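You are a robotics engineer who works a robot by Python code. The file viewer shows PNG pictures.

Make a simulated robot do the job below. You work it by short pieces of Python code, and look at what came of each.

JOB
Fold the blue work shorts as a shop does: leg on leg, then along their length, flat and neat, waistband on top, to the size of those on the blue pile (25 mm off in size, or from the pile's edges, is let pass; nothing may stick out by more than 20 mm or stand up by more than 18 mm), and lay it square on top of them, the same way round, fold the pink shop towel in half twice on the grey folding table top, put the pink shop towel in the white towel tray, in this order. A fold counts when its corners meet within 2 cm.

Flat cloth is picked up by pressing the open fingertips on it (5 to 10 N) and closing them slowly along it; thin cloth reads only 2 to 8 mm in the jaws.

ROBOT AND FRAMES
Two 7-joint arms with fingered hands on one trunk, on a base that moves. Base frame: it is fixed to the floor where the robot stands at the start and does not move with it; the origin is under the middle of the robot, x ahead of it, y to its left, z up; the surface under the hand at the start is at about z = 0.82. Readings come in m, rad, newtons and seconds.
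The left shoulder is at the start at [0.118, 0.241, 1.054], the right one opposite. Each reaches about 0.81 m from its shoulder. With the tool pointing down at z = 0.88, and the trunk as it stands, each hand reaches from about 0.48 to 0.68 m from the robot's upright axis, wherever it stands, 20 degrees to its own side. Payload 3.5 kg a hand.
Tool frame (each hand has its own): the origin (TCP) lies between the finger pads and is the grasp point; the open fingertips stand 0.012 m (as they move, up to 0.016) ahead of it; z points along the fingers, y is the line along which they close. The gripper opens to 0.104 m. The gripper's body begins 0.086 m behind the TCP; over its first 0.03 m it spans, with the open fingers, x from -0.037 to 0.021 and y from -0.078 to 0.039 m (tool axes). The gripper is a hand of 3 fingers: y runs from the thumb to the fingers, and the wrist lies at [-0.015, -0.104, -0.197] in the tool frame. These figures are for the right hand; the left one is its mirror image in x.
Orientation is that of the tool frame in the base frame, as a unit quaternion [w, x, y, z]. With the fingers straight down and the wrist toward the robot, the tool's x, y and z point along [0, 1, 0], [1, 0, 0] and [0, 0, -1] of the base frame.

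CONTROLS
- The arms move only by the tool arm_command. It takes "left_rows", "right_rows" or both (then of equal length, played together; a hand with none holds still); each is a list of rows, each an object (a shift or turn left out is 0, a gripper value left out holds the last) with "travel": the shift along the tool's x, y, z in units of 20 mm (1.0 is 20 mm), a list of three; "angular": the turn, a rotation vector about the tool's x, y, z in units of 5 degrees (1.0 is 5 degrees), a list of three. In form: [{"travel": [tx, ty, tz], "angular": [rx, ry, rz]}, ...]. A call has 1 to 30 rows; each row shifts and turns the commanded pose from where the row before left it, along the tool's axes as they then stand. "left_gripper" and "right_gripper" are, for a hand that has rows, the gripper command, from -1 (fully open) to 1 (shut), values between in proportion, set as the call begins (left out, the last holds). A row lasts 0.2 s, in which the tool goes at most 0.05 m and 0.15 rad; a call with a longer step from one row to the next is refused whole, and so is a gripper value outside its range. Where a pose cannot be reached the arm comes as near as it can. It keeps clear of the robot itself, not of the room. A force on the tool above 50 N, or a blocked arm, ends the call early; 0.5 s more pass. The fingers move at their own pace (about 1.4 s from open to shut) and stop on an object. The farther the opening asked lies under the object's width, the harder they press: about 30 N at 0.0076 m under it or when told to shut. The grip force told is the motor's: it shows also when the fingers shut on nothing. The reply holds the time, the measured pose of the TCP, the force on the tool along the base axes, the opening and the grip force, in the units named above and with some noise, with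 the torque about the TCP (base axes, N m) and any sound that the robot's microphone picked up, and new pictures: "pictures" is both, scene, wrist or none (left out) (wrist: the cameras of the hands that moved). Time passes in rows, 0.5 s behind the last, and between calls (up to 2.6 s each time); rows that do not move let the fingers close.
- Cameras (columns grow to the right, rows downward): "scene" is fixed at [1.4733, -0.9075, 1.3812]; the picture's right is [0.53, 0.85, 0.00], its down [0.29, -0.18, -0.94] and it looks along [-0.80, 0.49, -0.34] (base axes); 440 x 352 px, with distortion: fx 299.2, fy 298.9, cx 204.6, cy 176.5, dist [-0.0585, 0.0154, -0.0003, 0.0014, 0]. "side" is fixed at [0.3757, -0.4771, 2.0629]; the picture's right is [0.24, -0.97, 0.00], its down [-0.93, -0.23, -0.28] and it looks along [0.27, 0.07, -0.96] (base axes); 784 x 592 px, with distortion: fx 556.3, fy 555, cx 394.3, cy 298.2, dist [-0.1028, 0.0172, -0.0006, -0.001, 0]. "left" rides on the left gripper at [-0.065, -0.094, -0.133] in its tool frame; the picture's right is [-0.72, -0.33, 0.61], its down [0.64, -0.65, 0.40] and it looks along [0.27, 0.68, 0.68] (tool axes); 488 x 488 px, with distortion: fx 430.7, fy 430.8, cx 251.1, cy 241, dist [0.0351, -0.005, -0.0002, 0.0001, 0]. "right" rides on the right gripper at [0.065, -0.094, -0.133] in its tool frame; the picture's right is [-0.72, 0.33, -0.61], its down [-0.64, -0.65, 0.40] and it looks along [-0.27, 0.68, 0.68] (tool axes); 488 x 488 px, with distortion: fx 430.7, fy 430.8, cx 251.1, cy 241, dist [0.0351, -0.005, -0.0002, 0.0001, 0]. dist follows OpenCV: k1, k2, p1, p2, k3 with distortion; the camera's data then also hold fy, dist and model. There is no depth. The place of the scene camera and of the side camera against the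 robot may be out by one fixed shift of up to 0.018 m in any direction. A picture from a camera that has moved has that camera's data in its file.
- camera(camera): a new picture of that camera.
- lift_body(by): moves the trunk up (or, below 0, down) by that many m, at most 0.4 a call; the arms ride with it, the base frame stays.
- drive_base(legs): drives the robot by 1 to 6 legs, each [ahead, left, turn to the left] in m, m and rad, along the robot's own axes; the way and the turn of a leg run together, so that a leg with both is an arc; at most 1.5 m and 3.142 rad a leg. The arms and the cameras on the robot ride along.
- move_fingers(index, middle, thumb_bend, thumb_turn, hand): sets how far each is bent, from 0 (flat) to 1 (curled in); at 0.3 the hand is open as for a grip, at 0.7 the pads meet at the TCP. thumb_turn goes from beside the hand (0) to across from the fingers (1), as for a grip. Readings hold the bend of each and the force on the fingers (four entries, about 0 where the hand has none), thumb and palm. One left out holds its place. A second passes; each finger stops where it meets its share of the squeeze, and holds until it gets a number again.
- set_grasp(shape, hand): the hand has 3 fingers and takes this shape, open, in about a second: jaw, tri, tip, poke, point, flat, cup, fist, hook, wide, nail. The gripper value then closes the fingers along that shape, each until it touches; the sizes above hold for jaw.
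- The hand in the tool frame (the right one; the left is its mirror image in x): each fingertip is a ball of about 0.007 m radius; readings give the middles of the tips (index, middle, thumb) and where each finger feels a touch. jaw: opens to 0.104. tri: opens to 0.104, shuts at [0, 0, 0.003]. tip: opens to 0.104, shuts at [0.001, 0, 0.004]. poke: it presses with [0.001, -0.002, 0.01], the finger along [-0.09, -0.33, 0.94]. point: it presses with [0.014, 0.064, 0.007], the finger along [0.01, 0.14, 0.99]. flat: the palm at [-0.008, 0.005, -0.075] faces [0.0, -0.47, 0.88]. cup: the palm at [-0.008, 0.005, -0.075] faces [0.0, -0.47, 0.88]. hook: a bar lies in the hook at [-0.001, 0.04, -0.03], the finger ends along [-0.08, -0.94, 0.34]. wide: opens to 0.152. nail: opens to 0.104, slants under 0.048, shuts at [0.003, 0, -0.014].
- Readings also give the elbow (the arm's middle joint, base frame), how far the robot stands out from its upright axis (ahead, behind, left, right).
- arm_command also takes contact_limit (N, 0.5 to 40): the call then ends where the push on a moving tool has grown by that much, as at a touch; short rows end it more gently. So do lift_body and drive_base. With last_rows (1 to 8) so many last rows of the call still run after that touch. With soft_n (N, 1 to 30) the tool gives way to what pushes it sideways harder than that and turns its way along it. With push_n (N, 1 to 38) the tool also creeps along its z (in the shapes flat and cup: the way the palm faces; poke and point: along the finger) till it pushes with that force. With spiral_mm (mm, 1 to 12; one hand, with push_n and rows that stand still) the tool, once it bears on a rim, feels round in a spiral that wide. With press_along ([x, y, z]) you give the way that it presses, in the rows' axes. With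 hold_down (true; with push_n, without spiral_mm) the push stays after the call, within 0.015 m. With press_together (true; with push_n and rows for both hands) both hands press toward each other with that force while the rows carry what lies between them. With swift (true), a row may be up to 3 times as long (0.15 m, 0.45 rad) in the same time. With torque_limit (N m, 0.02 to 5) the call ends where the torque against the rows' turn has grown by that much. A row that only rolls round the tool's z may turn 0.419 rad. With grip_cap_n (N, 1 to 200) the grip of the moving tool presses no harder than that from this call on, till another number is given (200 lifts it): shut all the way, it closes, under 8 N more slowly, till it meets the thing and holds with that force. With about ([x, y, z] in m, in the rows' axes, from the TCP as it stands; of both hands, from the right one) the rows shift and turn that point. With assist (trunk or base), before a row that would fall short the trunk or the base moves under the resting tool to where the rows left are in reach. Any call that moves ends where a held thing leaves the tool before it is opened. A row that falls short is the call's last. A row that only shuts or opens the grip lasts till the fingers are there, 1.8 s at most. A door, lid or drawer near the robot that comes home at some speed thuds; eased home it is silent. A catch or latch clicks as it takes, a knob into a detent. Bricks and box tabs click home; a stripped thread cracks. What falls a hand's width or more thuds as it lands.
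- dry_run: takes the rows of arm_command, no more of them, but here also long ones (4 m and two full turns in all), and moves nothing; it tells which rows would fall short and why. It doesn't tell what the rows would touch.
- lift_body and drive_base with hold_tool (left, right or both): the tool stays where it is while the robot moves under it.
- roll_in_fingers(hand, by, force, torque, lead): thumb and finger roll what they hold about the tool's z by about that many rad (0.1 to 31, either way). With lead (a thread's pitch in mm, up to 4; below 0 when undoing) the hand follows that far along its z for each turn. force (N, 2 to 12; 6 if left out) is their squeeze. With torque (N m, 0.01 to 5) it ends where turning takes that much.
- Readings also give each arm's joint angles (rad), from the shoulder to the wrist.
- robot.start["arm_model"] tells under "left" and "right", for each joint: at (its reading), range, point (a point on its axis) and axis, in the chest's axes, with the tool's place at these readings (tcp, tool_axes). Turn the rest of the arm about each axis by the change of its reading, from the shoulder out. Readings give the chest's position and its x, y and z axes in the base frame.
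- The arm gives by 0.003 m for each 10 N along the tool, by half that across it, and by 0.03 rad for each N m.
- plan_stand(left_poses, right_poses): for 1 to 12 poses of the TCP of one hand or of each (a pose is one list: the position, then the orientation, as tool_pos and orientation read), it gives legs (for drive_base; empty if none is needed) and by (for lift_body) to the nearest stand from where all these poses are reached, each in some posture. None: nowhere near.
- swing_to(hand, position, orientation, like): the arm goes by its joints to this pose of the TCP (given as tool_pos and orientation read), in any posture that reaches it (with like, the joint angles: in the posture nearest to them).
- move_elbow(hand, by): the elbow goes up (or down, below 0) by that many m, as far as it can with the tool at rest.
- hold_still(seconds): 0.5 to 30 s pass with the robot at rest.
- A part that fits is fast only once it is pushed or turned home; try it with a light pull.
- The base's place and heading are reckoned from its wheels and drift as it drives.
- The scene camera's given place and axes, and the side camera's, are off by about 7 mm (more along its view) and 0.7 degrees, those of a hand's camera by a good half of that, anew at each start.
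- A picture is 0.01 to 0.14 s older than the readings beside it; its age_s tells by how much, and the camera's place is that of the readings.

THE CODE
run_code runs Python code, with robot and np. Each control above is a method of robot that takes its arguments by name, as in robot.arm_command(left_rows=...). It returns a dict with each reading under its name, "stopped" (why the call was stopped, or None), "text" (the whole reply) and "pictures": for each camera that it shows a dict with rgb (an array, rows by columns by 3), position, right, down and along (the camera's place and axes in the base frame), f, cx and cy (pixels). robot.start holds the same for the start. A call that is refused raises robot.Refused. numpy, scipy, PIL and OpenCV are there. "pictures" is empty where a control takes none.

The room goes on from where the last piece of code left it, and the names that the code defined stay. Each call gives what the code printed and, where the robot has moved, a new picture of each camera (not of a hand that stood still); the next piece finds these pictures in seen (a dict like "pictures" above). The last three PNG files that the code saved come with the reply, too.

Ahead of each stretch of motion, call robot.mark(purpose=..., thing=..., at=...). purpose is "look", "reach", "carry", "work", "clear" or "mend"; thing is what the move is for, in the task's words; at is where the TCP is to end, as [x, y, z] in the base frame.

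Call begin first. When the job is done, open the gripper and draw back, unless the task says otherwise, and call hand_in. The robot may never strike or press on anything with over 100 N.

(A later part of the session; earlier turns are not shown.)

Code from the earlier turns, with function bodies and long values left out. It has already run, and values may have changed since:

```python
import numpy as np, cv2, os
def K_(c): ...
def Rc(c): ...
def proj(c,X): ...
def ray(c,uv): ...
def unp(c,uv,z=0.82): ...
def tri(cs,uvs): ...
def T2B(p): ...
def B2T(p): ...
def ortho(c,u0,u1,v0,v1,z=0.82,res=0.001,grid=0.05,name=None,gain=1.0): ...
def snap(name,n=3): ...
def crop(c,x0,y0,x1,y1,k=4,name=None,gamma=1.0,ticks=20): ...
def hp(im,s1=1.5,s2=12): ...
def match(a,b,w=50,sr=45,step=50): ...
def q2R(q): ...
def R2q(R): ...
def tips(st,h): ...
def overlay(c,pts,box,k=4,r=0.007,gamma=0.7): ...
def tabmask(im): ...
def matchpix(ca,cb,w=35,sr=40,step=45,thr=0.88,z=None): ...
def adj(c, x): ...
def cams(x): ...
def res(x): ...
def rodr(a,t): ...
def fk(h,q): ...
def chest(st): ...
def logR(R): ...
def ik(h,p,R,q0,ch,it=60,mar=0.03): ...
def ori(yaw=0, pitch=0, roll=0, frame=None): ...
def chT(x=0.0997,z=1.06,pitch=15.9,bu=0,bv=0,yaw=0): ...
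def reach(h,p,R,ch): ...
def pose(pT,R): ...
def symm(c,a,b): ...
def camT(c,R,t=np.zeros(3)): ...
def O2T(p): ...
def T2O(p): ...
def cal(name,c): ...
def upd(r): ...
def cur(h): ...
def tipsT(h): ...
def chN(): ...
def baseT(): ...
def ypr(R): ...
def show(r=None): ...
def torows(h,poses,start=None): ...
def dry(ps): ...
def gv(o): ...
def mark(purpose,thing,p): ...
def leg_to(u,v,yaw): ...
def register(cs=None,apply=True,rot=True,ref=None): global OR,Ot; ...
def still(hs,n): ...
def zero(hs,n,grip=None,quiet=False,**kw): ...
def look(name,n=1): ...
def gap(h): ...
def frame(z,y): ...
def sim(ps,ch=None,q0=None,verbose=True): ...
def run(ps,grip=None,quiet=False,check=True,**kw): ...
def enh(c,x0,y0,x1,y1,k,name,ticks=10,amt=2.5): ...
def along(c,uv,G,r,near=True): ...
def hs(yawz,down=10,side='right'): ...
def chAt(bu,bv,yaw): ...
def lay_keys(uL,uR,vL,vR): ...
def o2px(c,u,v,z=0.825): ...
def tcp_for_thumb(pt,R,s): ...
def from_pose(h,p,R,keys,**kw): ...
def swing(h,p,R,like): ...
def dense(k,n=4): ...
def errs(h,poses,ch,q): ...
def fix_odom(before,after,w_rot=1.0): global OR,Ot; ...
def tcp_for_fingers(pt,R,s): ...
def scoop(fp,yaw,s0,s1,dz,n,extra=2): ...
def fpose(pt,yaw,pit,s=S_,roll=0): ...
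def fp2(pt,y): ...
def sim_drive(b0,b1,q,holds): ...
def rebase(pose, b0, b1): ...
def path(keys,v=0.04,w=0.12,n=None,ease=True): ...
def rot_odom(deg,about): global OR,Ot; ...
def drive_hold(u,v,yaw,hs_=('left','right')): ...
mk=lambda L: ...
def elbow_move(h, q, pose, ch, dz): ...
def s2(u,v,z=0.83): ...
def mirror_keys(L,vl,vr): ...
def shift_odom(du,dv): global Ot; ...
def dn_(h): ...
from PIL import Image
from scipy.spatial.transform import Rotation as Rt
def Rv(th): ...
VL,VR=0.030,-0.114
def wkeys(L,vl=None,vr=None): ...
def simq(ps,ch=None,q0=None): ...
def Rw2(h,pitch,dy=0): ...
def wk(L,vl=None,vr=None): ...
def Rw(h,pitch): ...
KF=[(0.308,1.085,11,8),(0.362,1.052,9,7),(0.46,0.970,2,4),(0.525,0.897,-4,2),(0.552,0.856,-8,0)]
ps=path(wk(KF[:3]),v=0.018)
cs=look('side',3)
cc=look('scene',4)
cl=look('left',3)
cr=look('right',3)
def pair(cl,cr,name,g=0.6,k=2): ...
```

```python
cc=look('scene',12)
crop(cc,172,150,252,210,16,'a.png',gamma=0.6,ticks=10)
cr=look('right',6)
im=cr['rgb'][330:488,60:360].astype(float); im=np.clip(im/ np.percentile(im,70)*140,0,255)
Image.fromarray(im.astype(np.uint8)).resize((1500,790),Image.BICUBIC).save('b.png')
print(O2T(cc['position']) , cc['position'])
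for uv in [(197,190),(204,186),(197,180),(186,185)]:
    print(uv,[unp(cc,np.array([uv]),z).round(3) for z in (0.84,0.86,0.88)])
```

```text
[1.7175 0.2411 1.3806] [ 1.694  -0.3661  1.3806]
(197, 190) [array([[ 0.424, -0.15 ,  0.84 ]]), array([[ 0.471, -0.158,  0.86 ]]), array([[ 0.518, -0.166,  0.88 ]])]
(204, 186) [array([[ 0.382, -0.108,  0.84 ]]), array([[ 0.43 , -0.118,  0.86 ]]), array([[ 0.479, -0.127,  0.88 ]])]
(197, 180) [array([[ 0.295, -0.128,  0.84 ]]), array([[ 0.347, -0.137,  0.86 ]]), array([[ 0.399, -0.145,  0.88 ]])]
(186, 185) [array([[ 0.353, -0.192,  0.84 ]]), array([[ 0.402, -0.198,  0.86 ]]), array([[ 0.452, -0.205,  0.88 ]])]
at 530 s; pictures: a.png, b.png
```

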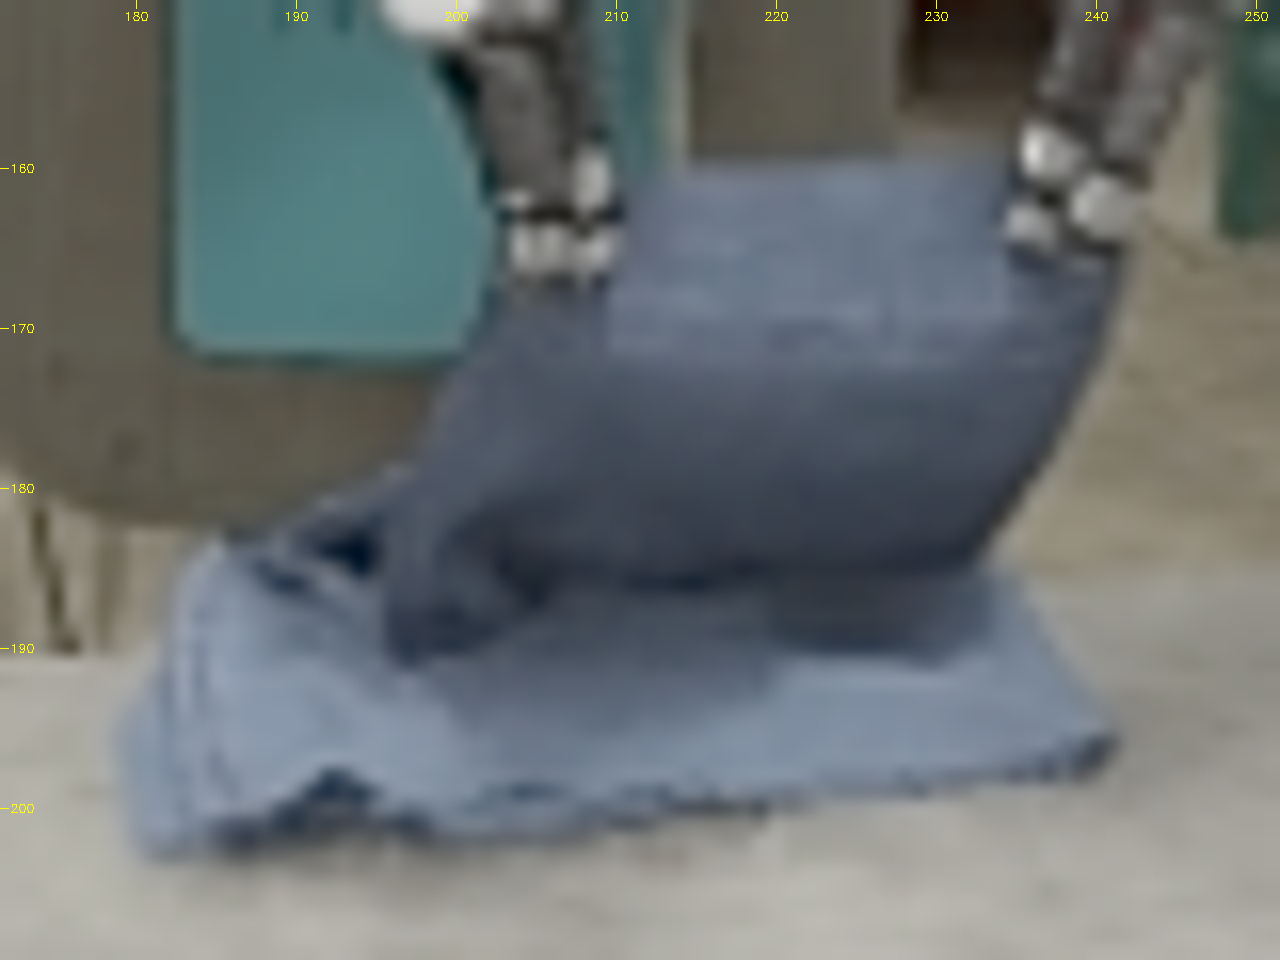

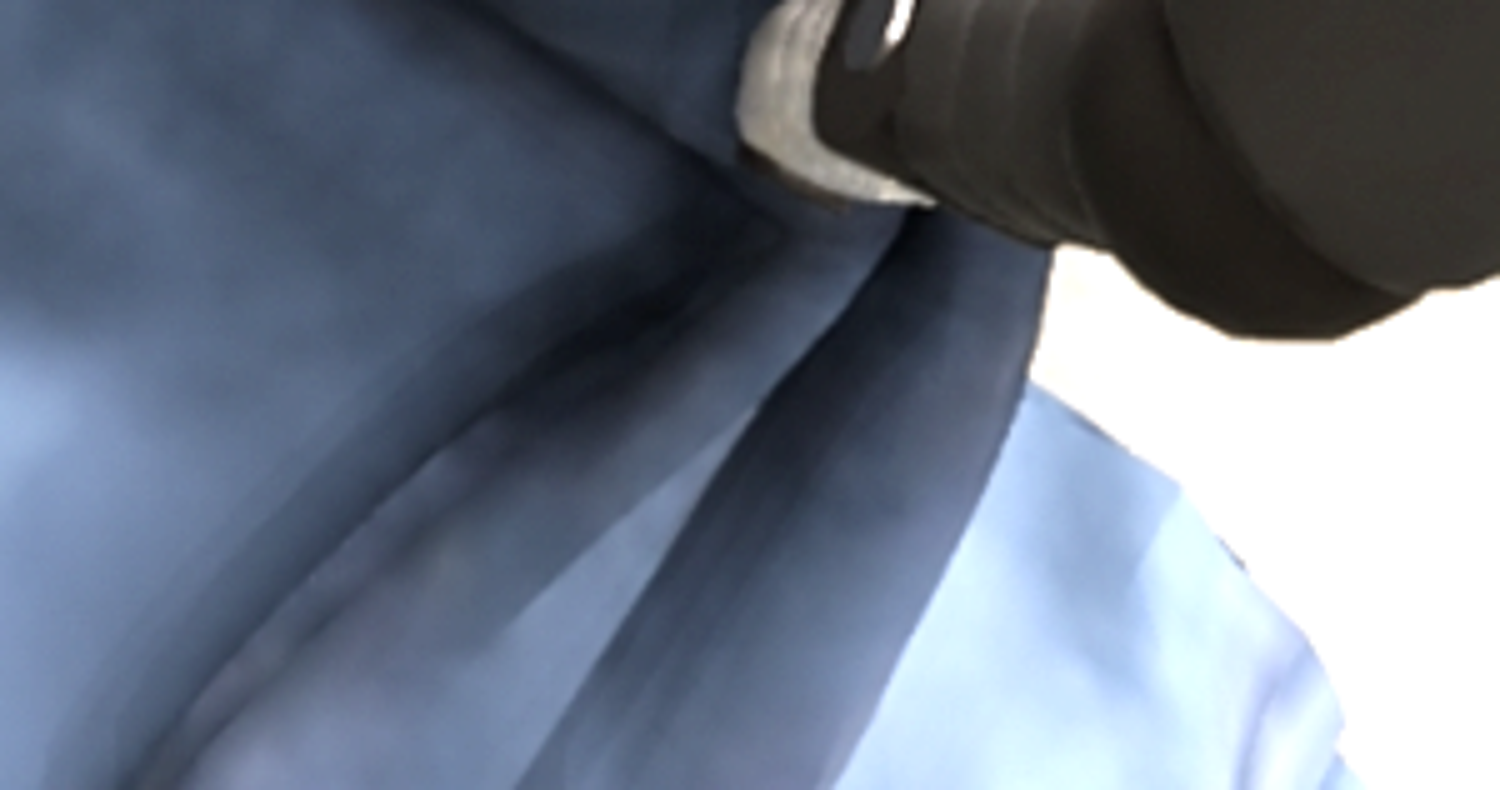

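```python
def wk2(L):
    # (u,z,pitch,dy,lateral offset,right-hand lag)
    return {'left':[(np.array([u,VL+o,z]),Rw2('left',p,dy)) for u,z,p,dy,o,lag in L],
            'right':[(np.array([u-lag,VR+o+lag**2/0.28,z]),Rw2('right',p,dy)) for u,z,p,dy,o,lag in L]}
K=[(0.452,1.008,3,4,-0.018,0.0),(0.458,1.003,3,4,-0.056,0.005),(0.492,0.945,0,3,-0.060,0.015),(0.528,0.892,-4,2,-0.042,0.012),(0.545,0.868,-7,0,-0.012,0.003),(0.550,0.860,-8,0,0.002,0.0)]
ps=path(wk2(K),v=0.018); print(len(ps['left']))
r_,t_=simq(ps); print(t_)
r=run(ps)
cs=look('side',3); cc=look('scene',8)
ortho(cs,0.20,0.65,-0.35,0.15,z=0.84,res=0.0005,grid=0.05,name='a.png',gain=1.3)
crop(cc,172,160,262,220,14,'b.png',gamma=0.6,ticks=10)
cl=look('left',3); cr=look('right',3)
pair(cl,cr,'c.png')
```

```text
17
sim left err 0.0002 lowest joint over table 1.014 q [ 1.65  0.27 -1.09  0.94  1.16 -1.19  0.54] elbow [0.23 0.24 1.01]
sim right err 0.0002 lowest joint over table 1.015 q [ 1.66  0.21 -1.09  0.91  1.12 -1.19  0.59] elbow [ 0.24 -0.33  1.01]

left [0.5485 0.0307 0.8597] [ -8.1  -6.4 -16.9] F [-0.3 -0.3 -1. ] open 0.0 grip 30.2 ff [0.1, 0.0, 0.0, 0.1, 0.1, 0.0] elb [0.23 0.24 1.01]
right [ 0.5507 -0.1103  0.8602] [ 8.5 -6.8 17. ] F [0.  0.  0.2] open 0.0001 grip 29.6 ff [0.1, 0.0, 0.0, 0.0, 0.0, 0.0] elb [ 0.24 -0.33  1.01]
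t 534.4 base [-0.179 -0.058  0.424] chest [-0.0776 -0.059   1.0577]
at 534 s; pictures: scene, right, left, side, a.png, b.png, c.png
```

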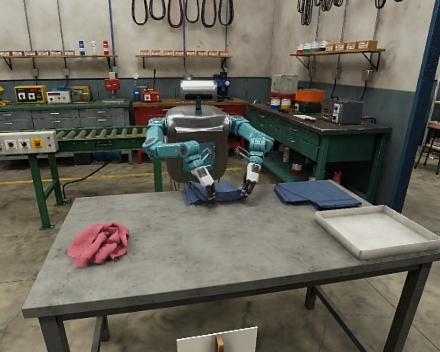

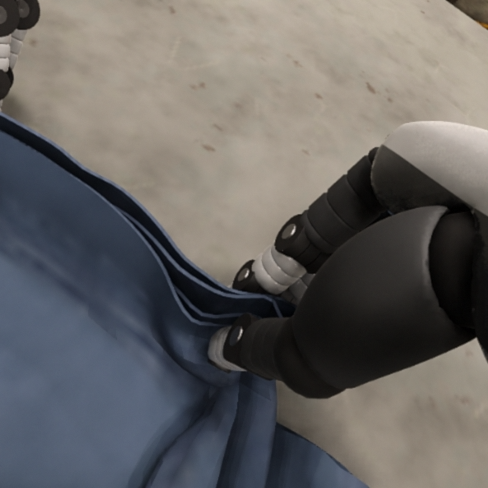

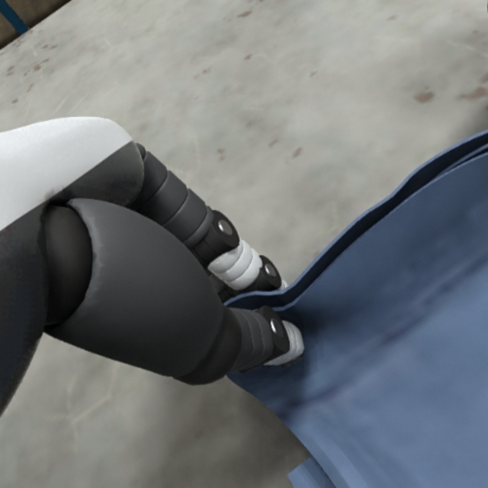

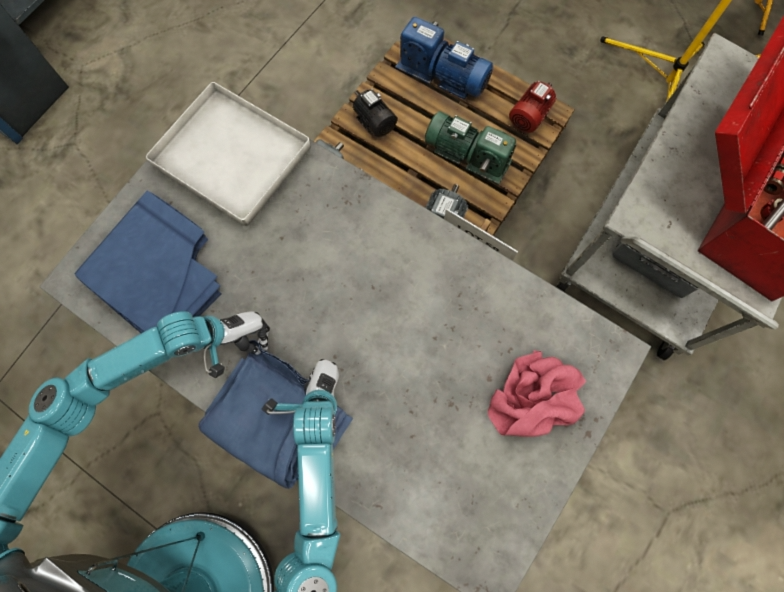

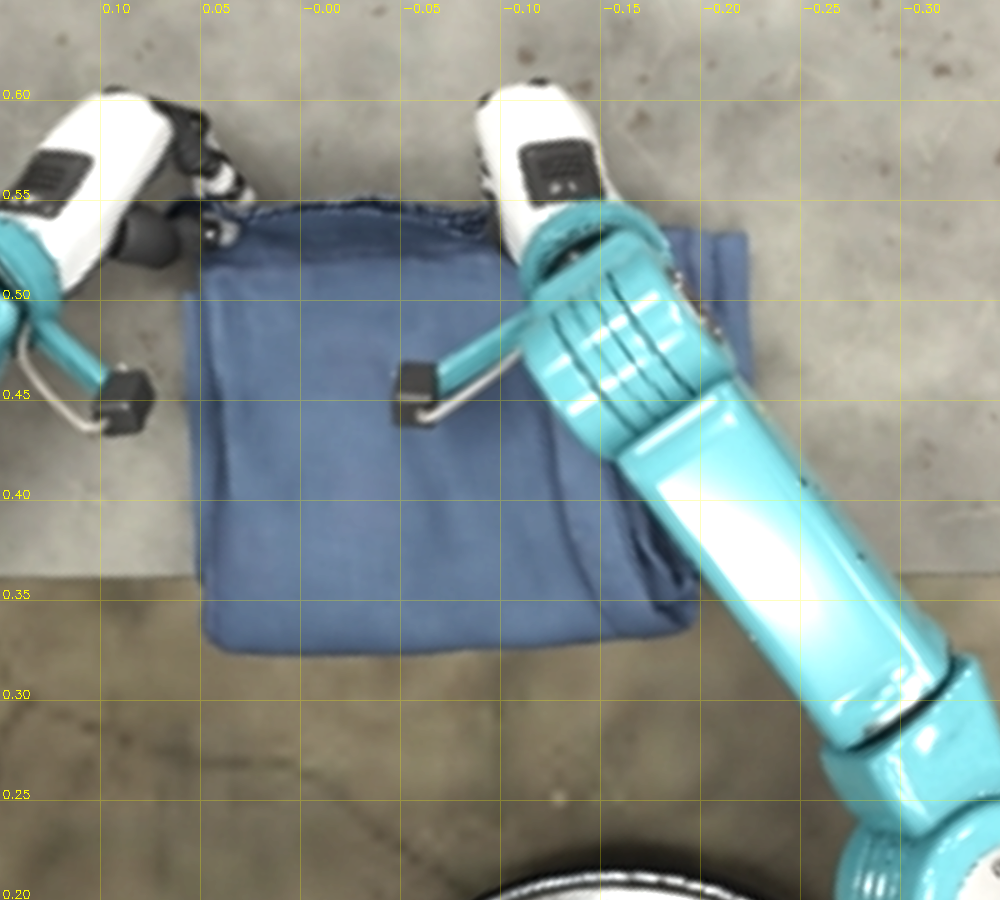

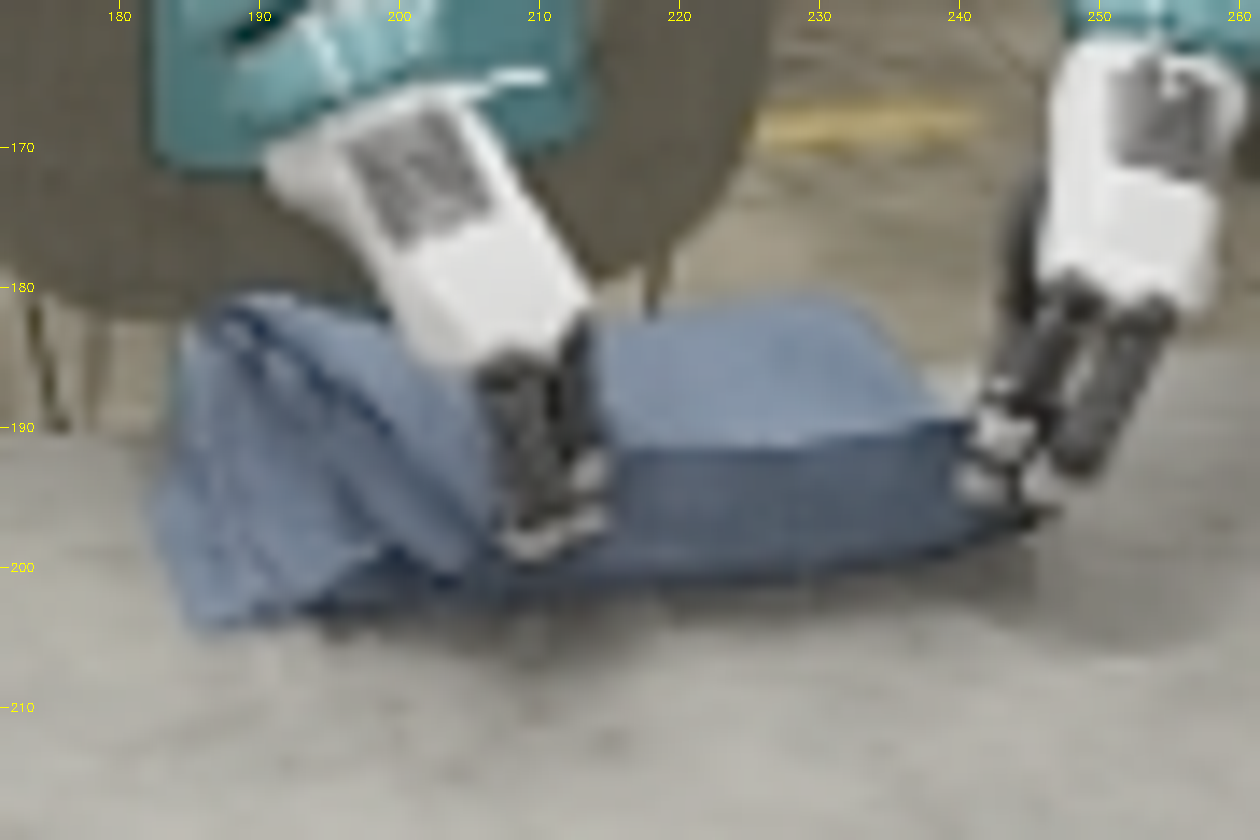

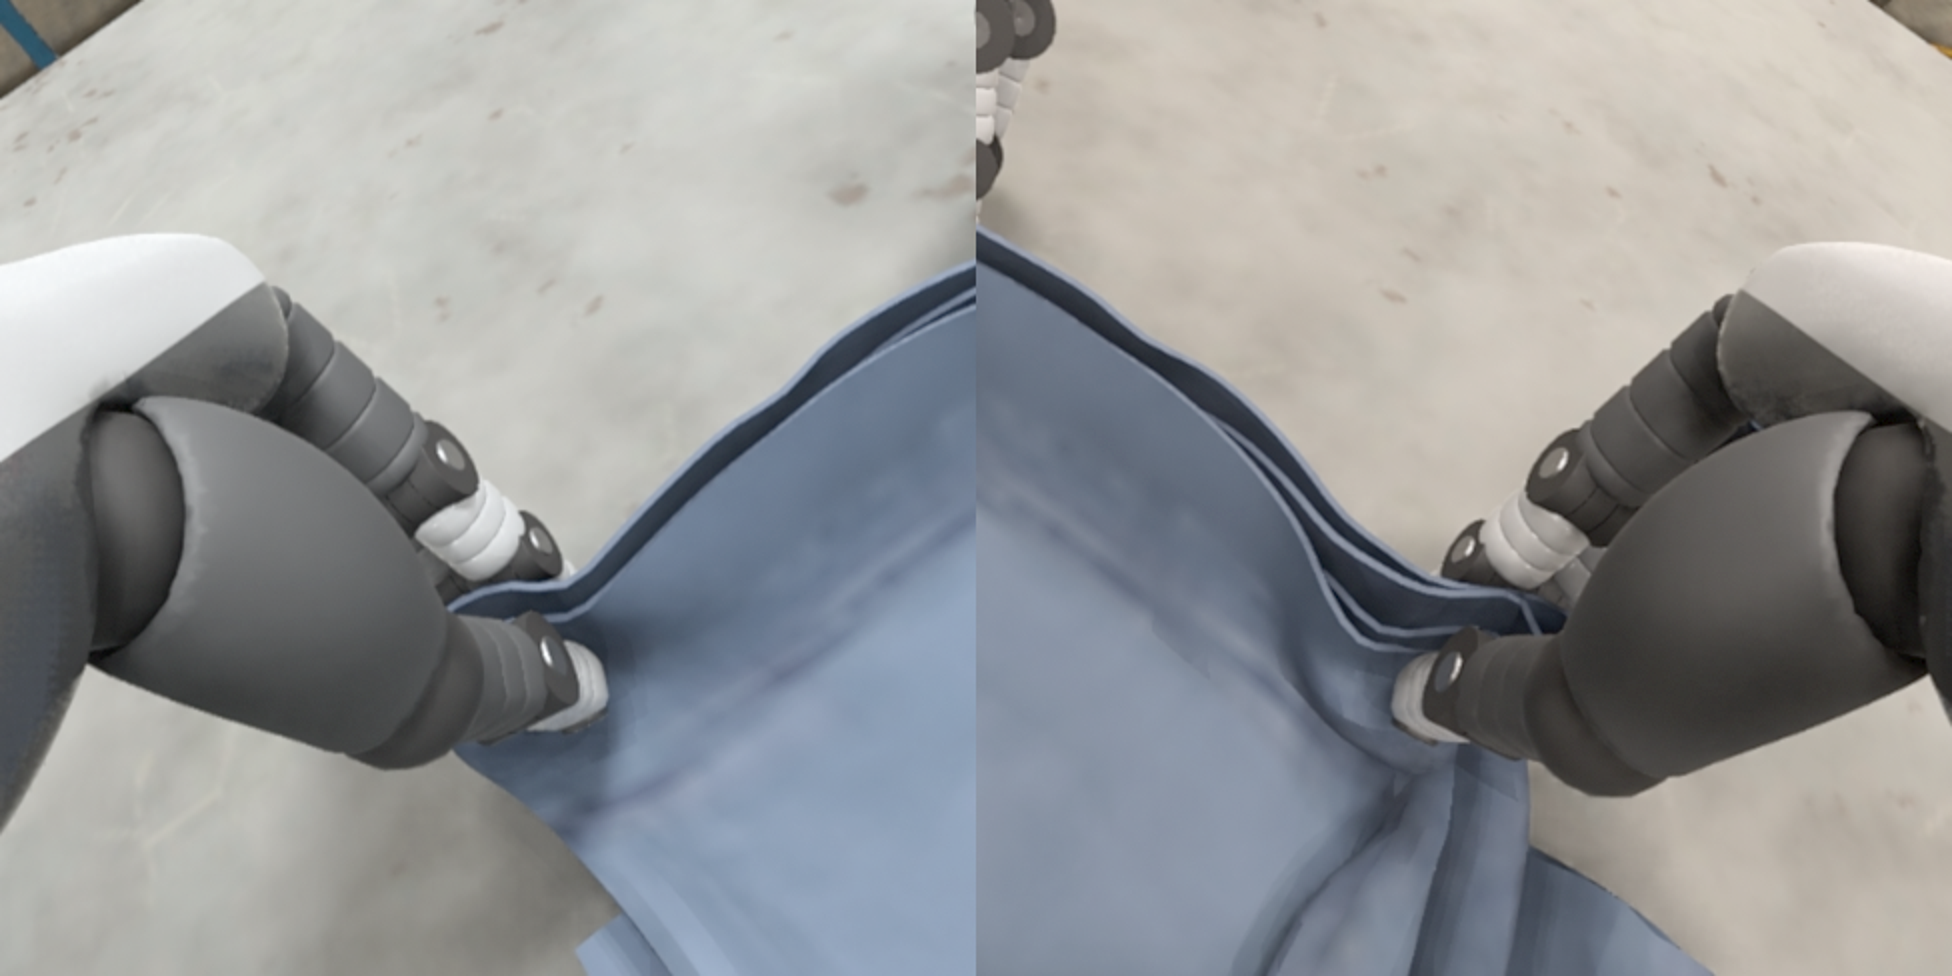

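```python
def Rz(d): return Rt.from_rotvec([0,0,np.radians(d)]).as_matrix()
keys={'left':[(np.array([0.538,0.036,0.905]),Rz(1)@Rw('left',-5)),(np.array([0.552,0.046,0.918]),Rz(4)@Rw('left',-4)),(np.array([0.566,0.052,0.888]),Rz(5)@Rw('left',-5)),(np.array([0.569,0.052,0.850]),Rz(5)@Rw('left',-6))],
      'right':[(np.array([0.542,-0.108,0.905]),Rz(1)@Rw('right',-5)),(np.array([0.563,-0.097,0.918]),Rz(4)@Rw('right',-4)),(np.array([0.578,-0.091,0.888]),Rz(5)@Rw('right',-4)),(np.array([0.581,-0.091,0.850]),Rz(5)@Rw('right',-4))]}
ps=path(keys,v=0.016); print(len(ps['left']))
r_,t_=simq(ps); print(t_)
mark('work','blue work shorts: set the length and square the waistband',[0.569,0.052,0.85])
r=run(ps)
cs=look('side',3); cc=look('scene',8)
ortho(cs,0.20,0.65,-0.35,0.15,z=0.84,res=0.0005,grid=0.05,name='a.png',gain=1.3)
crop(cc,172,160,262,220,14,'b.png',gamma=0.6,ticks=10)
cl=look('left',3); cr=look('right',3)
pair(cl,cr,'c.png')
```

```text
11
sim left err 0.0003 lowest joint over table 1.006 q [ 1.63  0.28 -1.08  0.9   1.1  -1.14  0.57] elbow [0.23 0.24 1.  ]
sim right err 0.0003 lowest joint over table 1.016 q [ 1.69  0.03 -1.04  0.56  1.15 -1.05  0.3 ] elbow [ 0.24 -0.28  1.02]

left [0.5702 0.0532 0.8509] [ -4.   -4.9 -16.6] F [ 0.1 -1.   0.4] open 0.0 grip 30.1 ff [0.1, 0.0, 0.0, 0.1, 0.0, 0.0] elb [0.23 0.24 1.  ]
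right [ 0.5809 -0.0906  0.8499] [13.2 -2.9 16.4] F [0.3 1.5 0.6] open 0.0001 grip 30.4 ff [0.0, 0.1, 0.0, 0.0, 0.0, 0.0] elb [ 0.24 -0.28  1.02]
t 537.1 base [-0.179 -0.058  0.424] chest [-0.0776 -0.0591  1.0578]
at 537 s; pictures: scene, right, left, side, a.png, b.png, c.png
```

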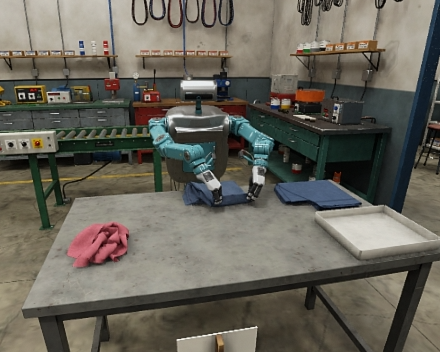

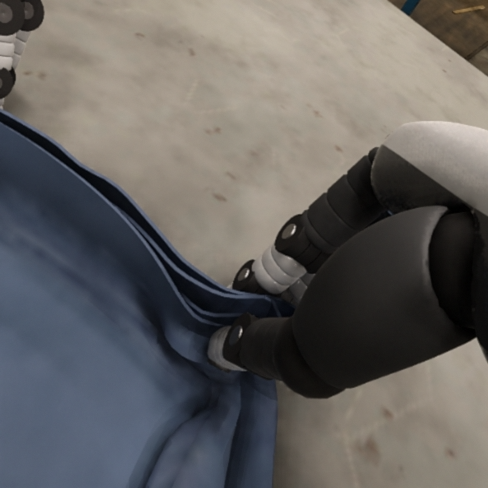

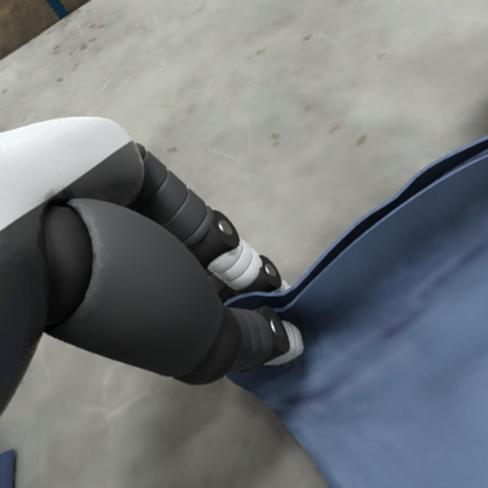

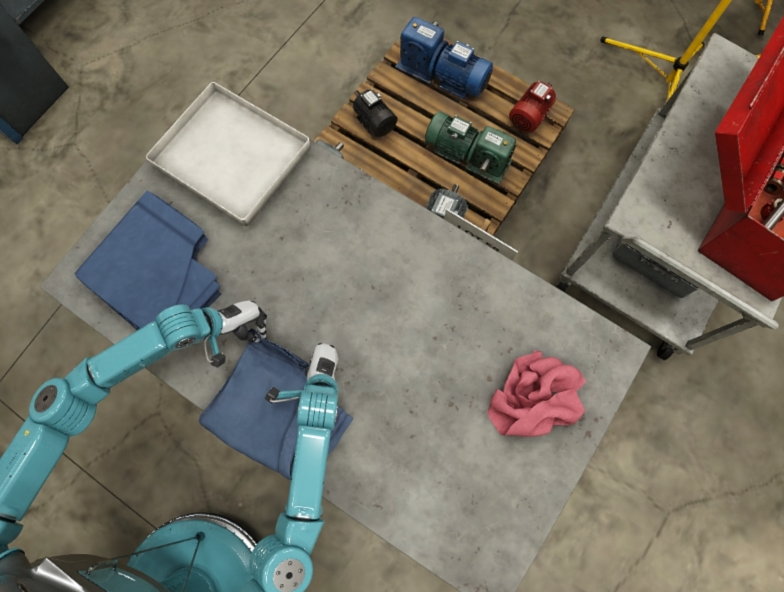

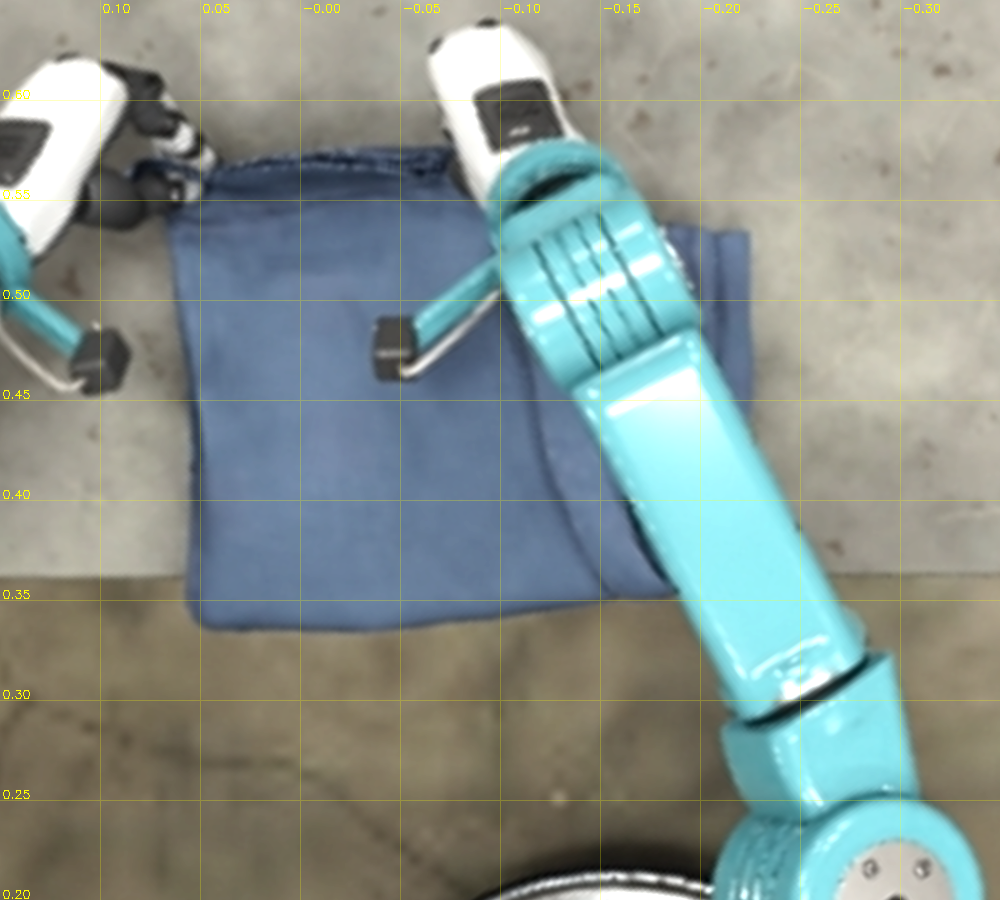

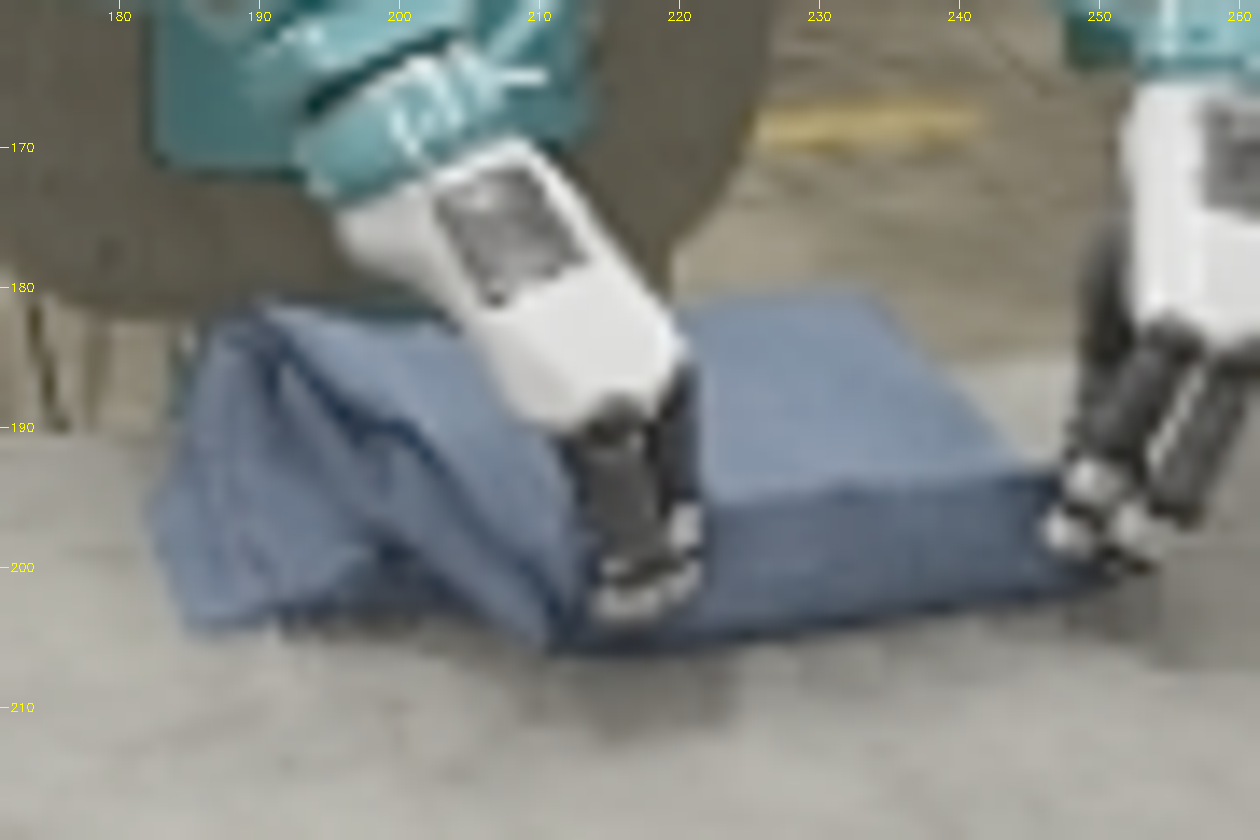

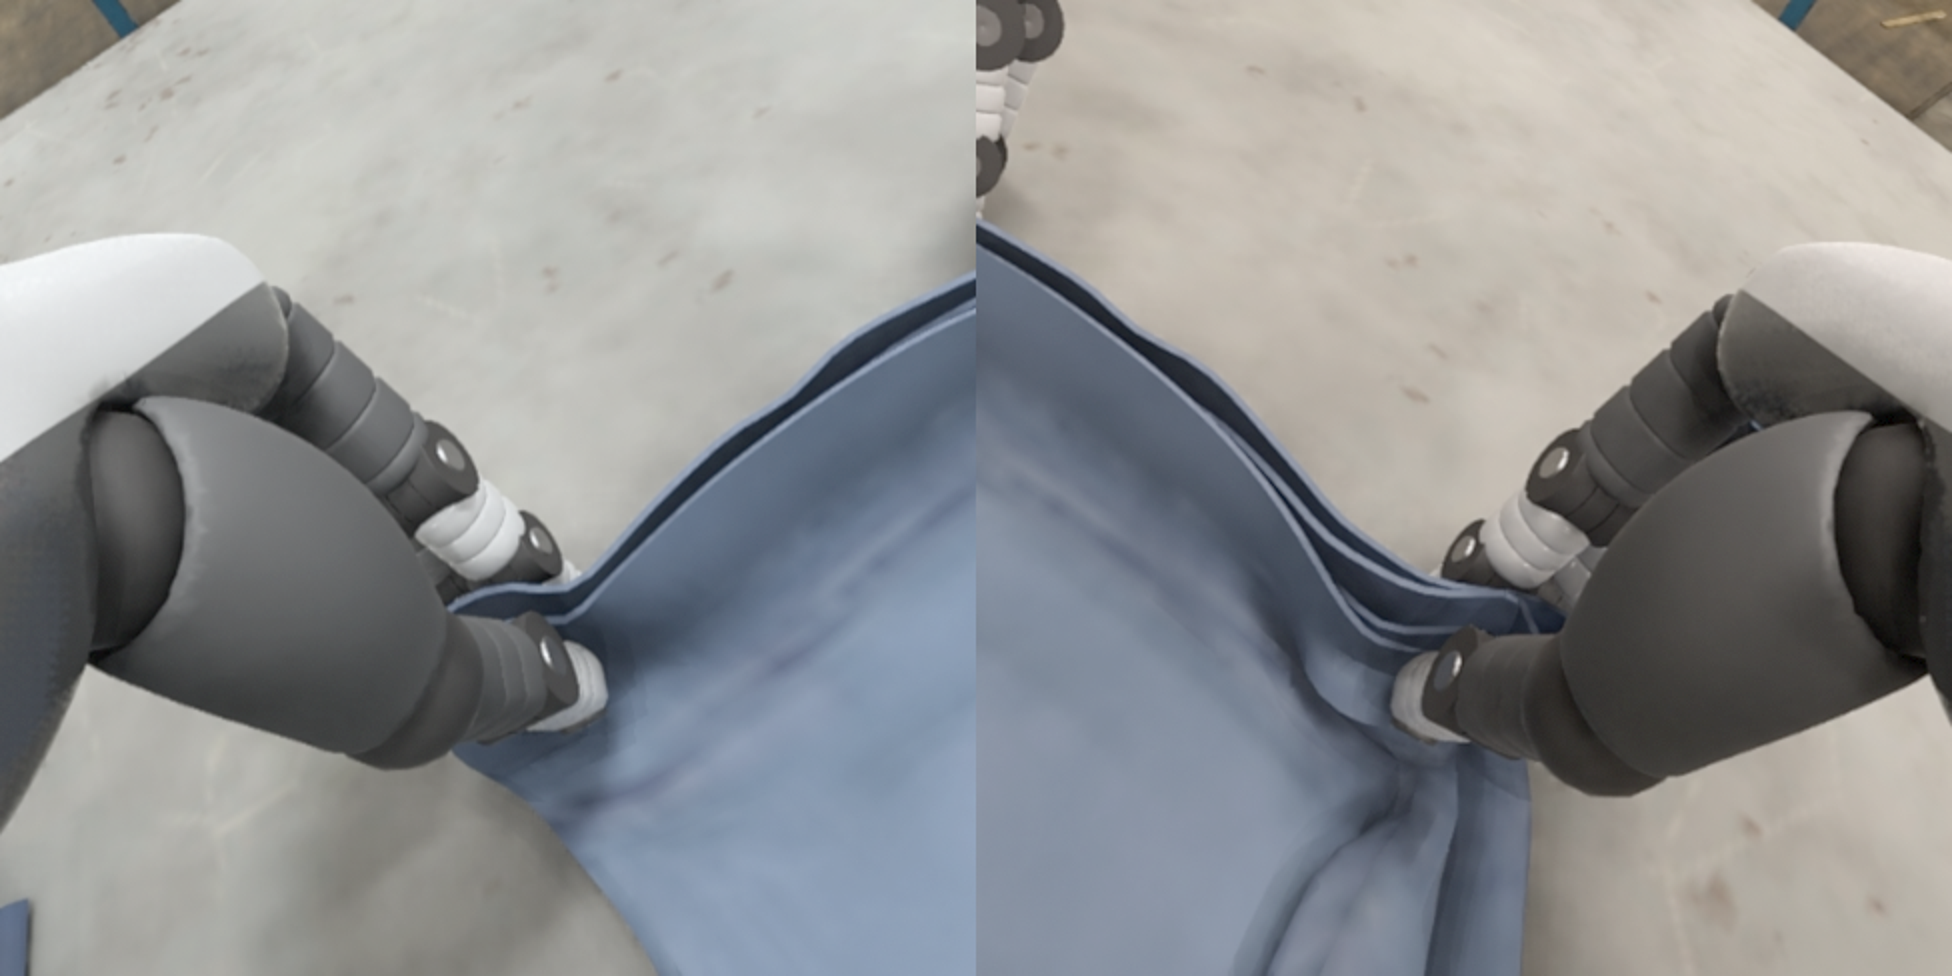

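```python
pl,Rl=cur('left'); pr,Rr=cur('right')
keys={'left':[(np.array([0.582,0.053,0.852]),Rz(5)@Rw('left',0)),(np.array([0.590,0.054,0.875]),Rz(5)@Rw('left',6))],
      'right':[(np.array([0.593,-0.090,0.852]),Rz(5)@Rw('right',2)),(np.array([0.601,-0.089,0.875]),Rz(5)@Rw('right',8))]}
ps=path(keys,n=8); print(len(ps['left']))
r_,t_=simq(ps); print(t_)
mark('clear','blue work shorts waistband',[0.59,0.054,0.875])
r=run(ps,grip={'left':gv(0.034),'right':gv(0.034)})
cs=look('side',3)
ortho(cs,0.20,0.68,-0.35,0.15,z=0.84,res=0.0005,grid=0.05,name='a.png',gain=1.3)
cl=look('left',3); cr=look('right',3)
pair(cl,cr,'c.png')
```

```text
8
sim left err 0.0003 lowest joint over table 1.0 q [ 1.62  0.35 -1.1   1.05  0.96 -1.01  0.66] elbow [0.23 0.26 1.  ]
sim right err 0.0003 lowest joint over table 1.004 q [ 1.65  0.13 -1.07  0.8   1.03 -0.92  0.43] elbow [ 0.24 -0.31  1.01]

left [0.5908 0.0542 0.8741] [ -2.9   6.8 -15.2] F [-0.3 -0.6 -0.5] open 0.0342 grip 0.0 ff [0.1, 0.0, 0.0, 0.0, 0.0, 0.0] elb [0.23 0.26 1.  ]
right [ 0.6005 -0.091   0.8759] [13.6  9.  14.9] F [1.2 0.2 0.2] open 0.0356 grip 0.0 ff [0.0, 0.0, 0.0, 0.1, 0.1, 0.0] elb [ 0.24 -0.31  1.01]
t 539.1 base [-0.179 -0.058  0.424] chest [-0.0772 -0.0568  1.058 ]
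at 539 s; pictures: scene, right, left, side, a.png, c.png
```

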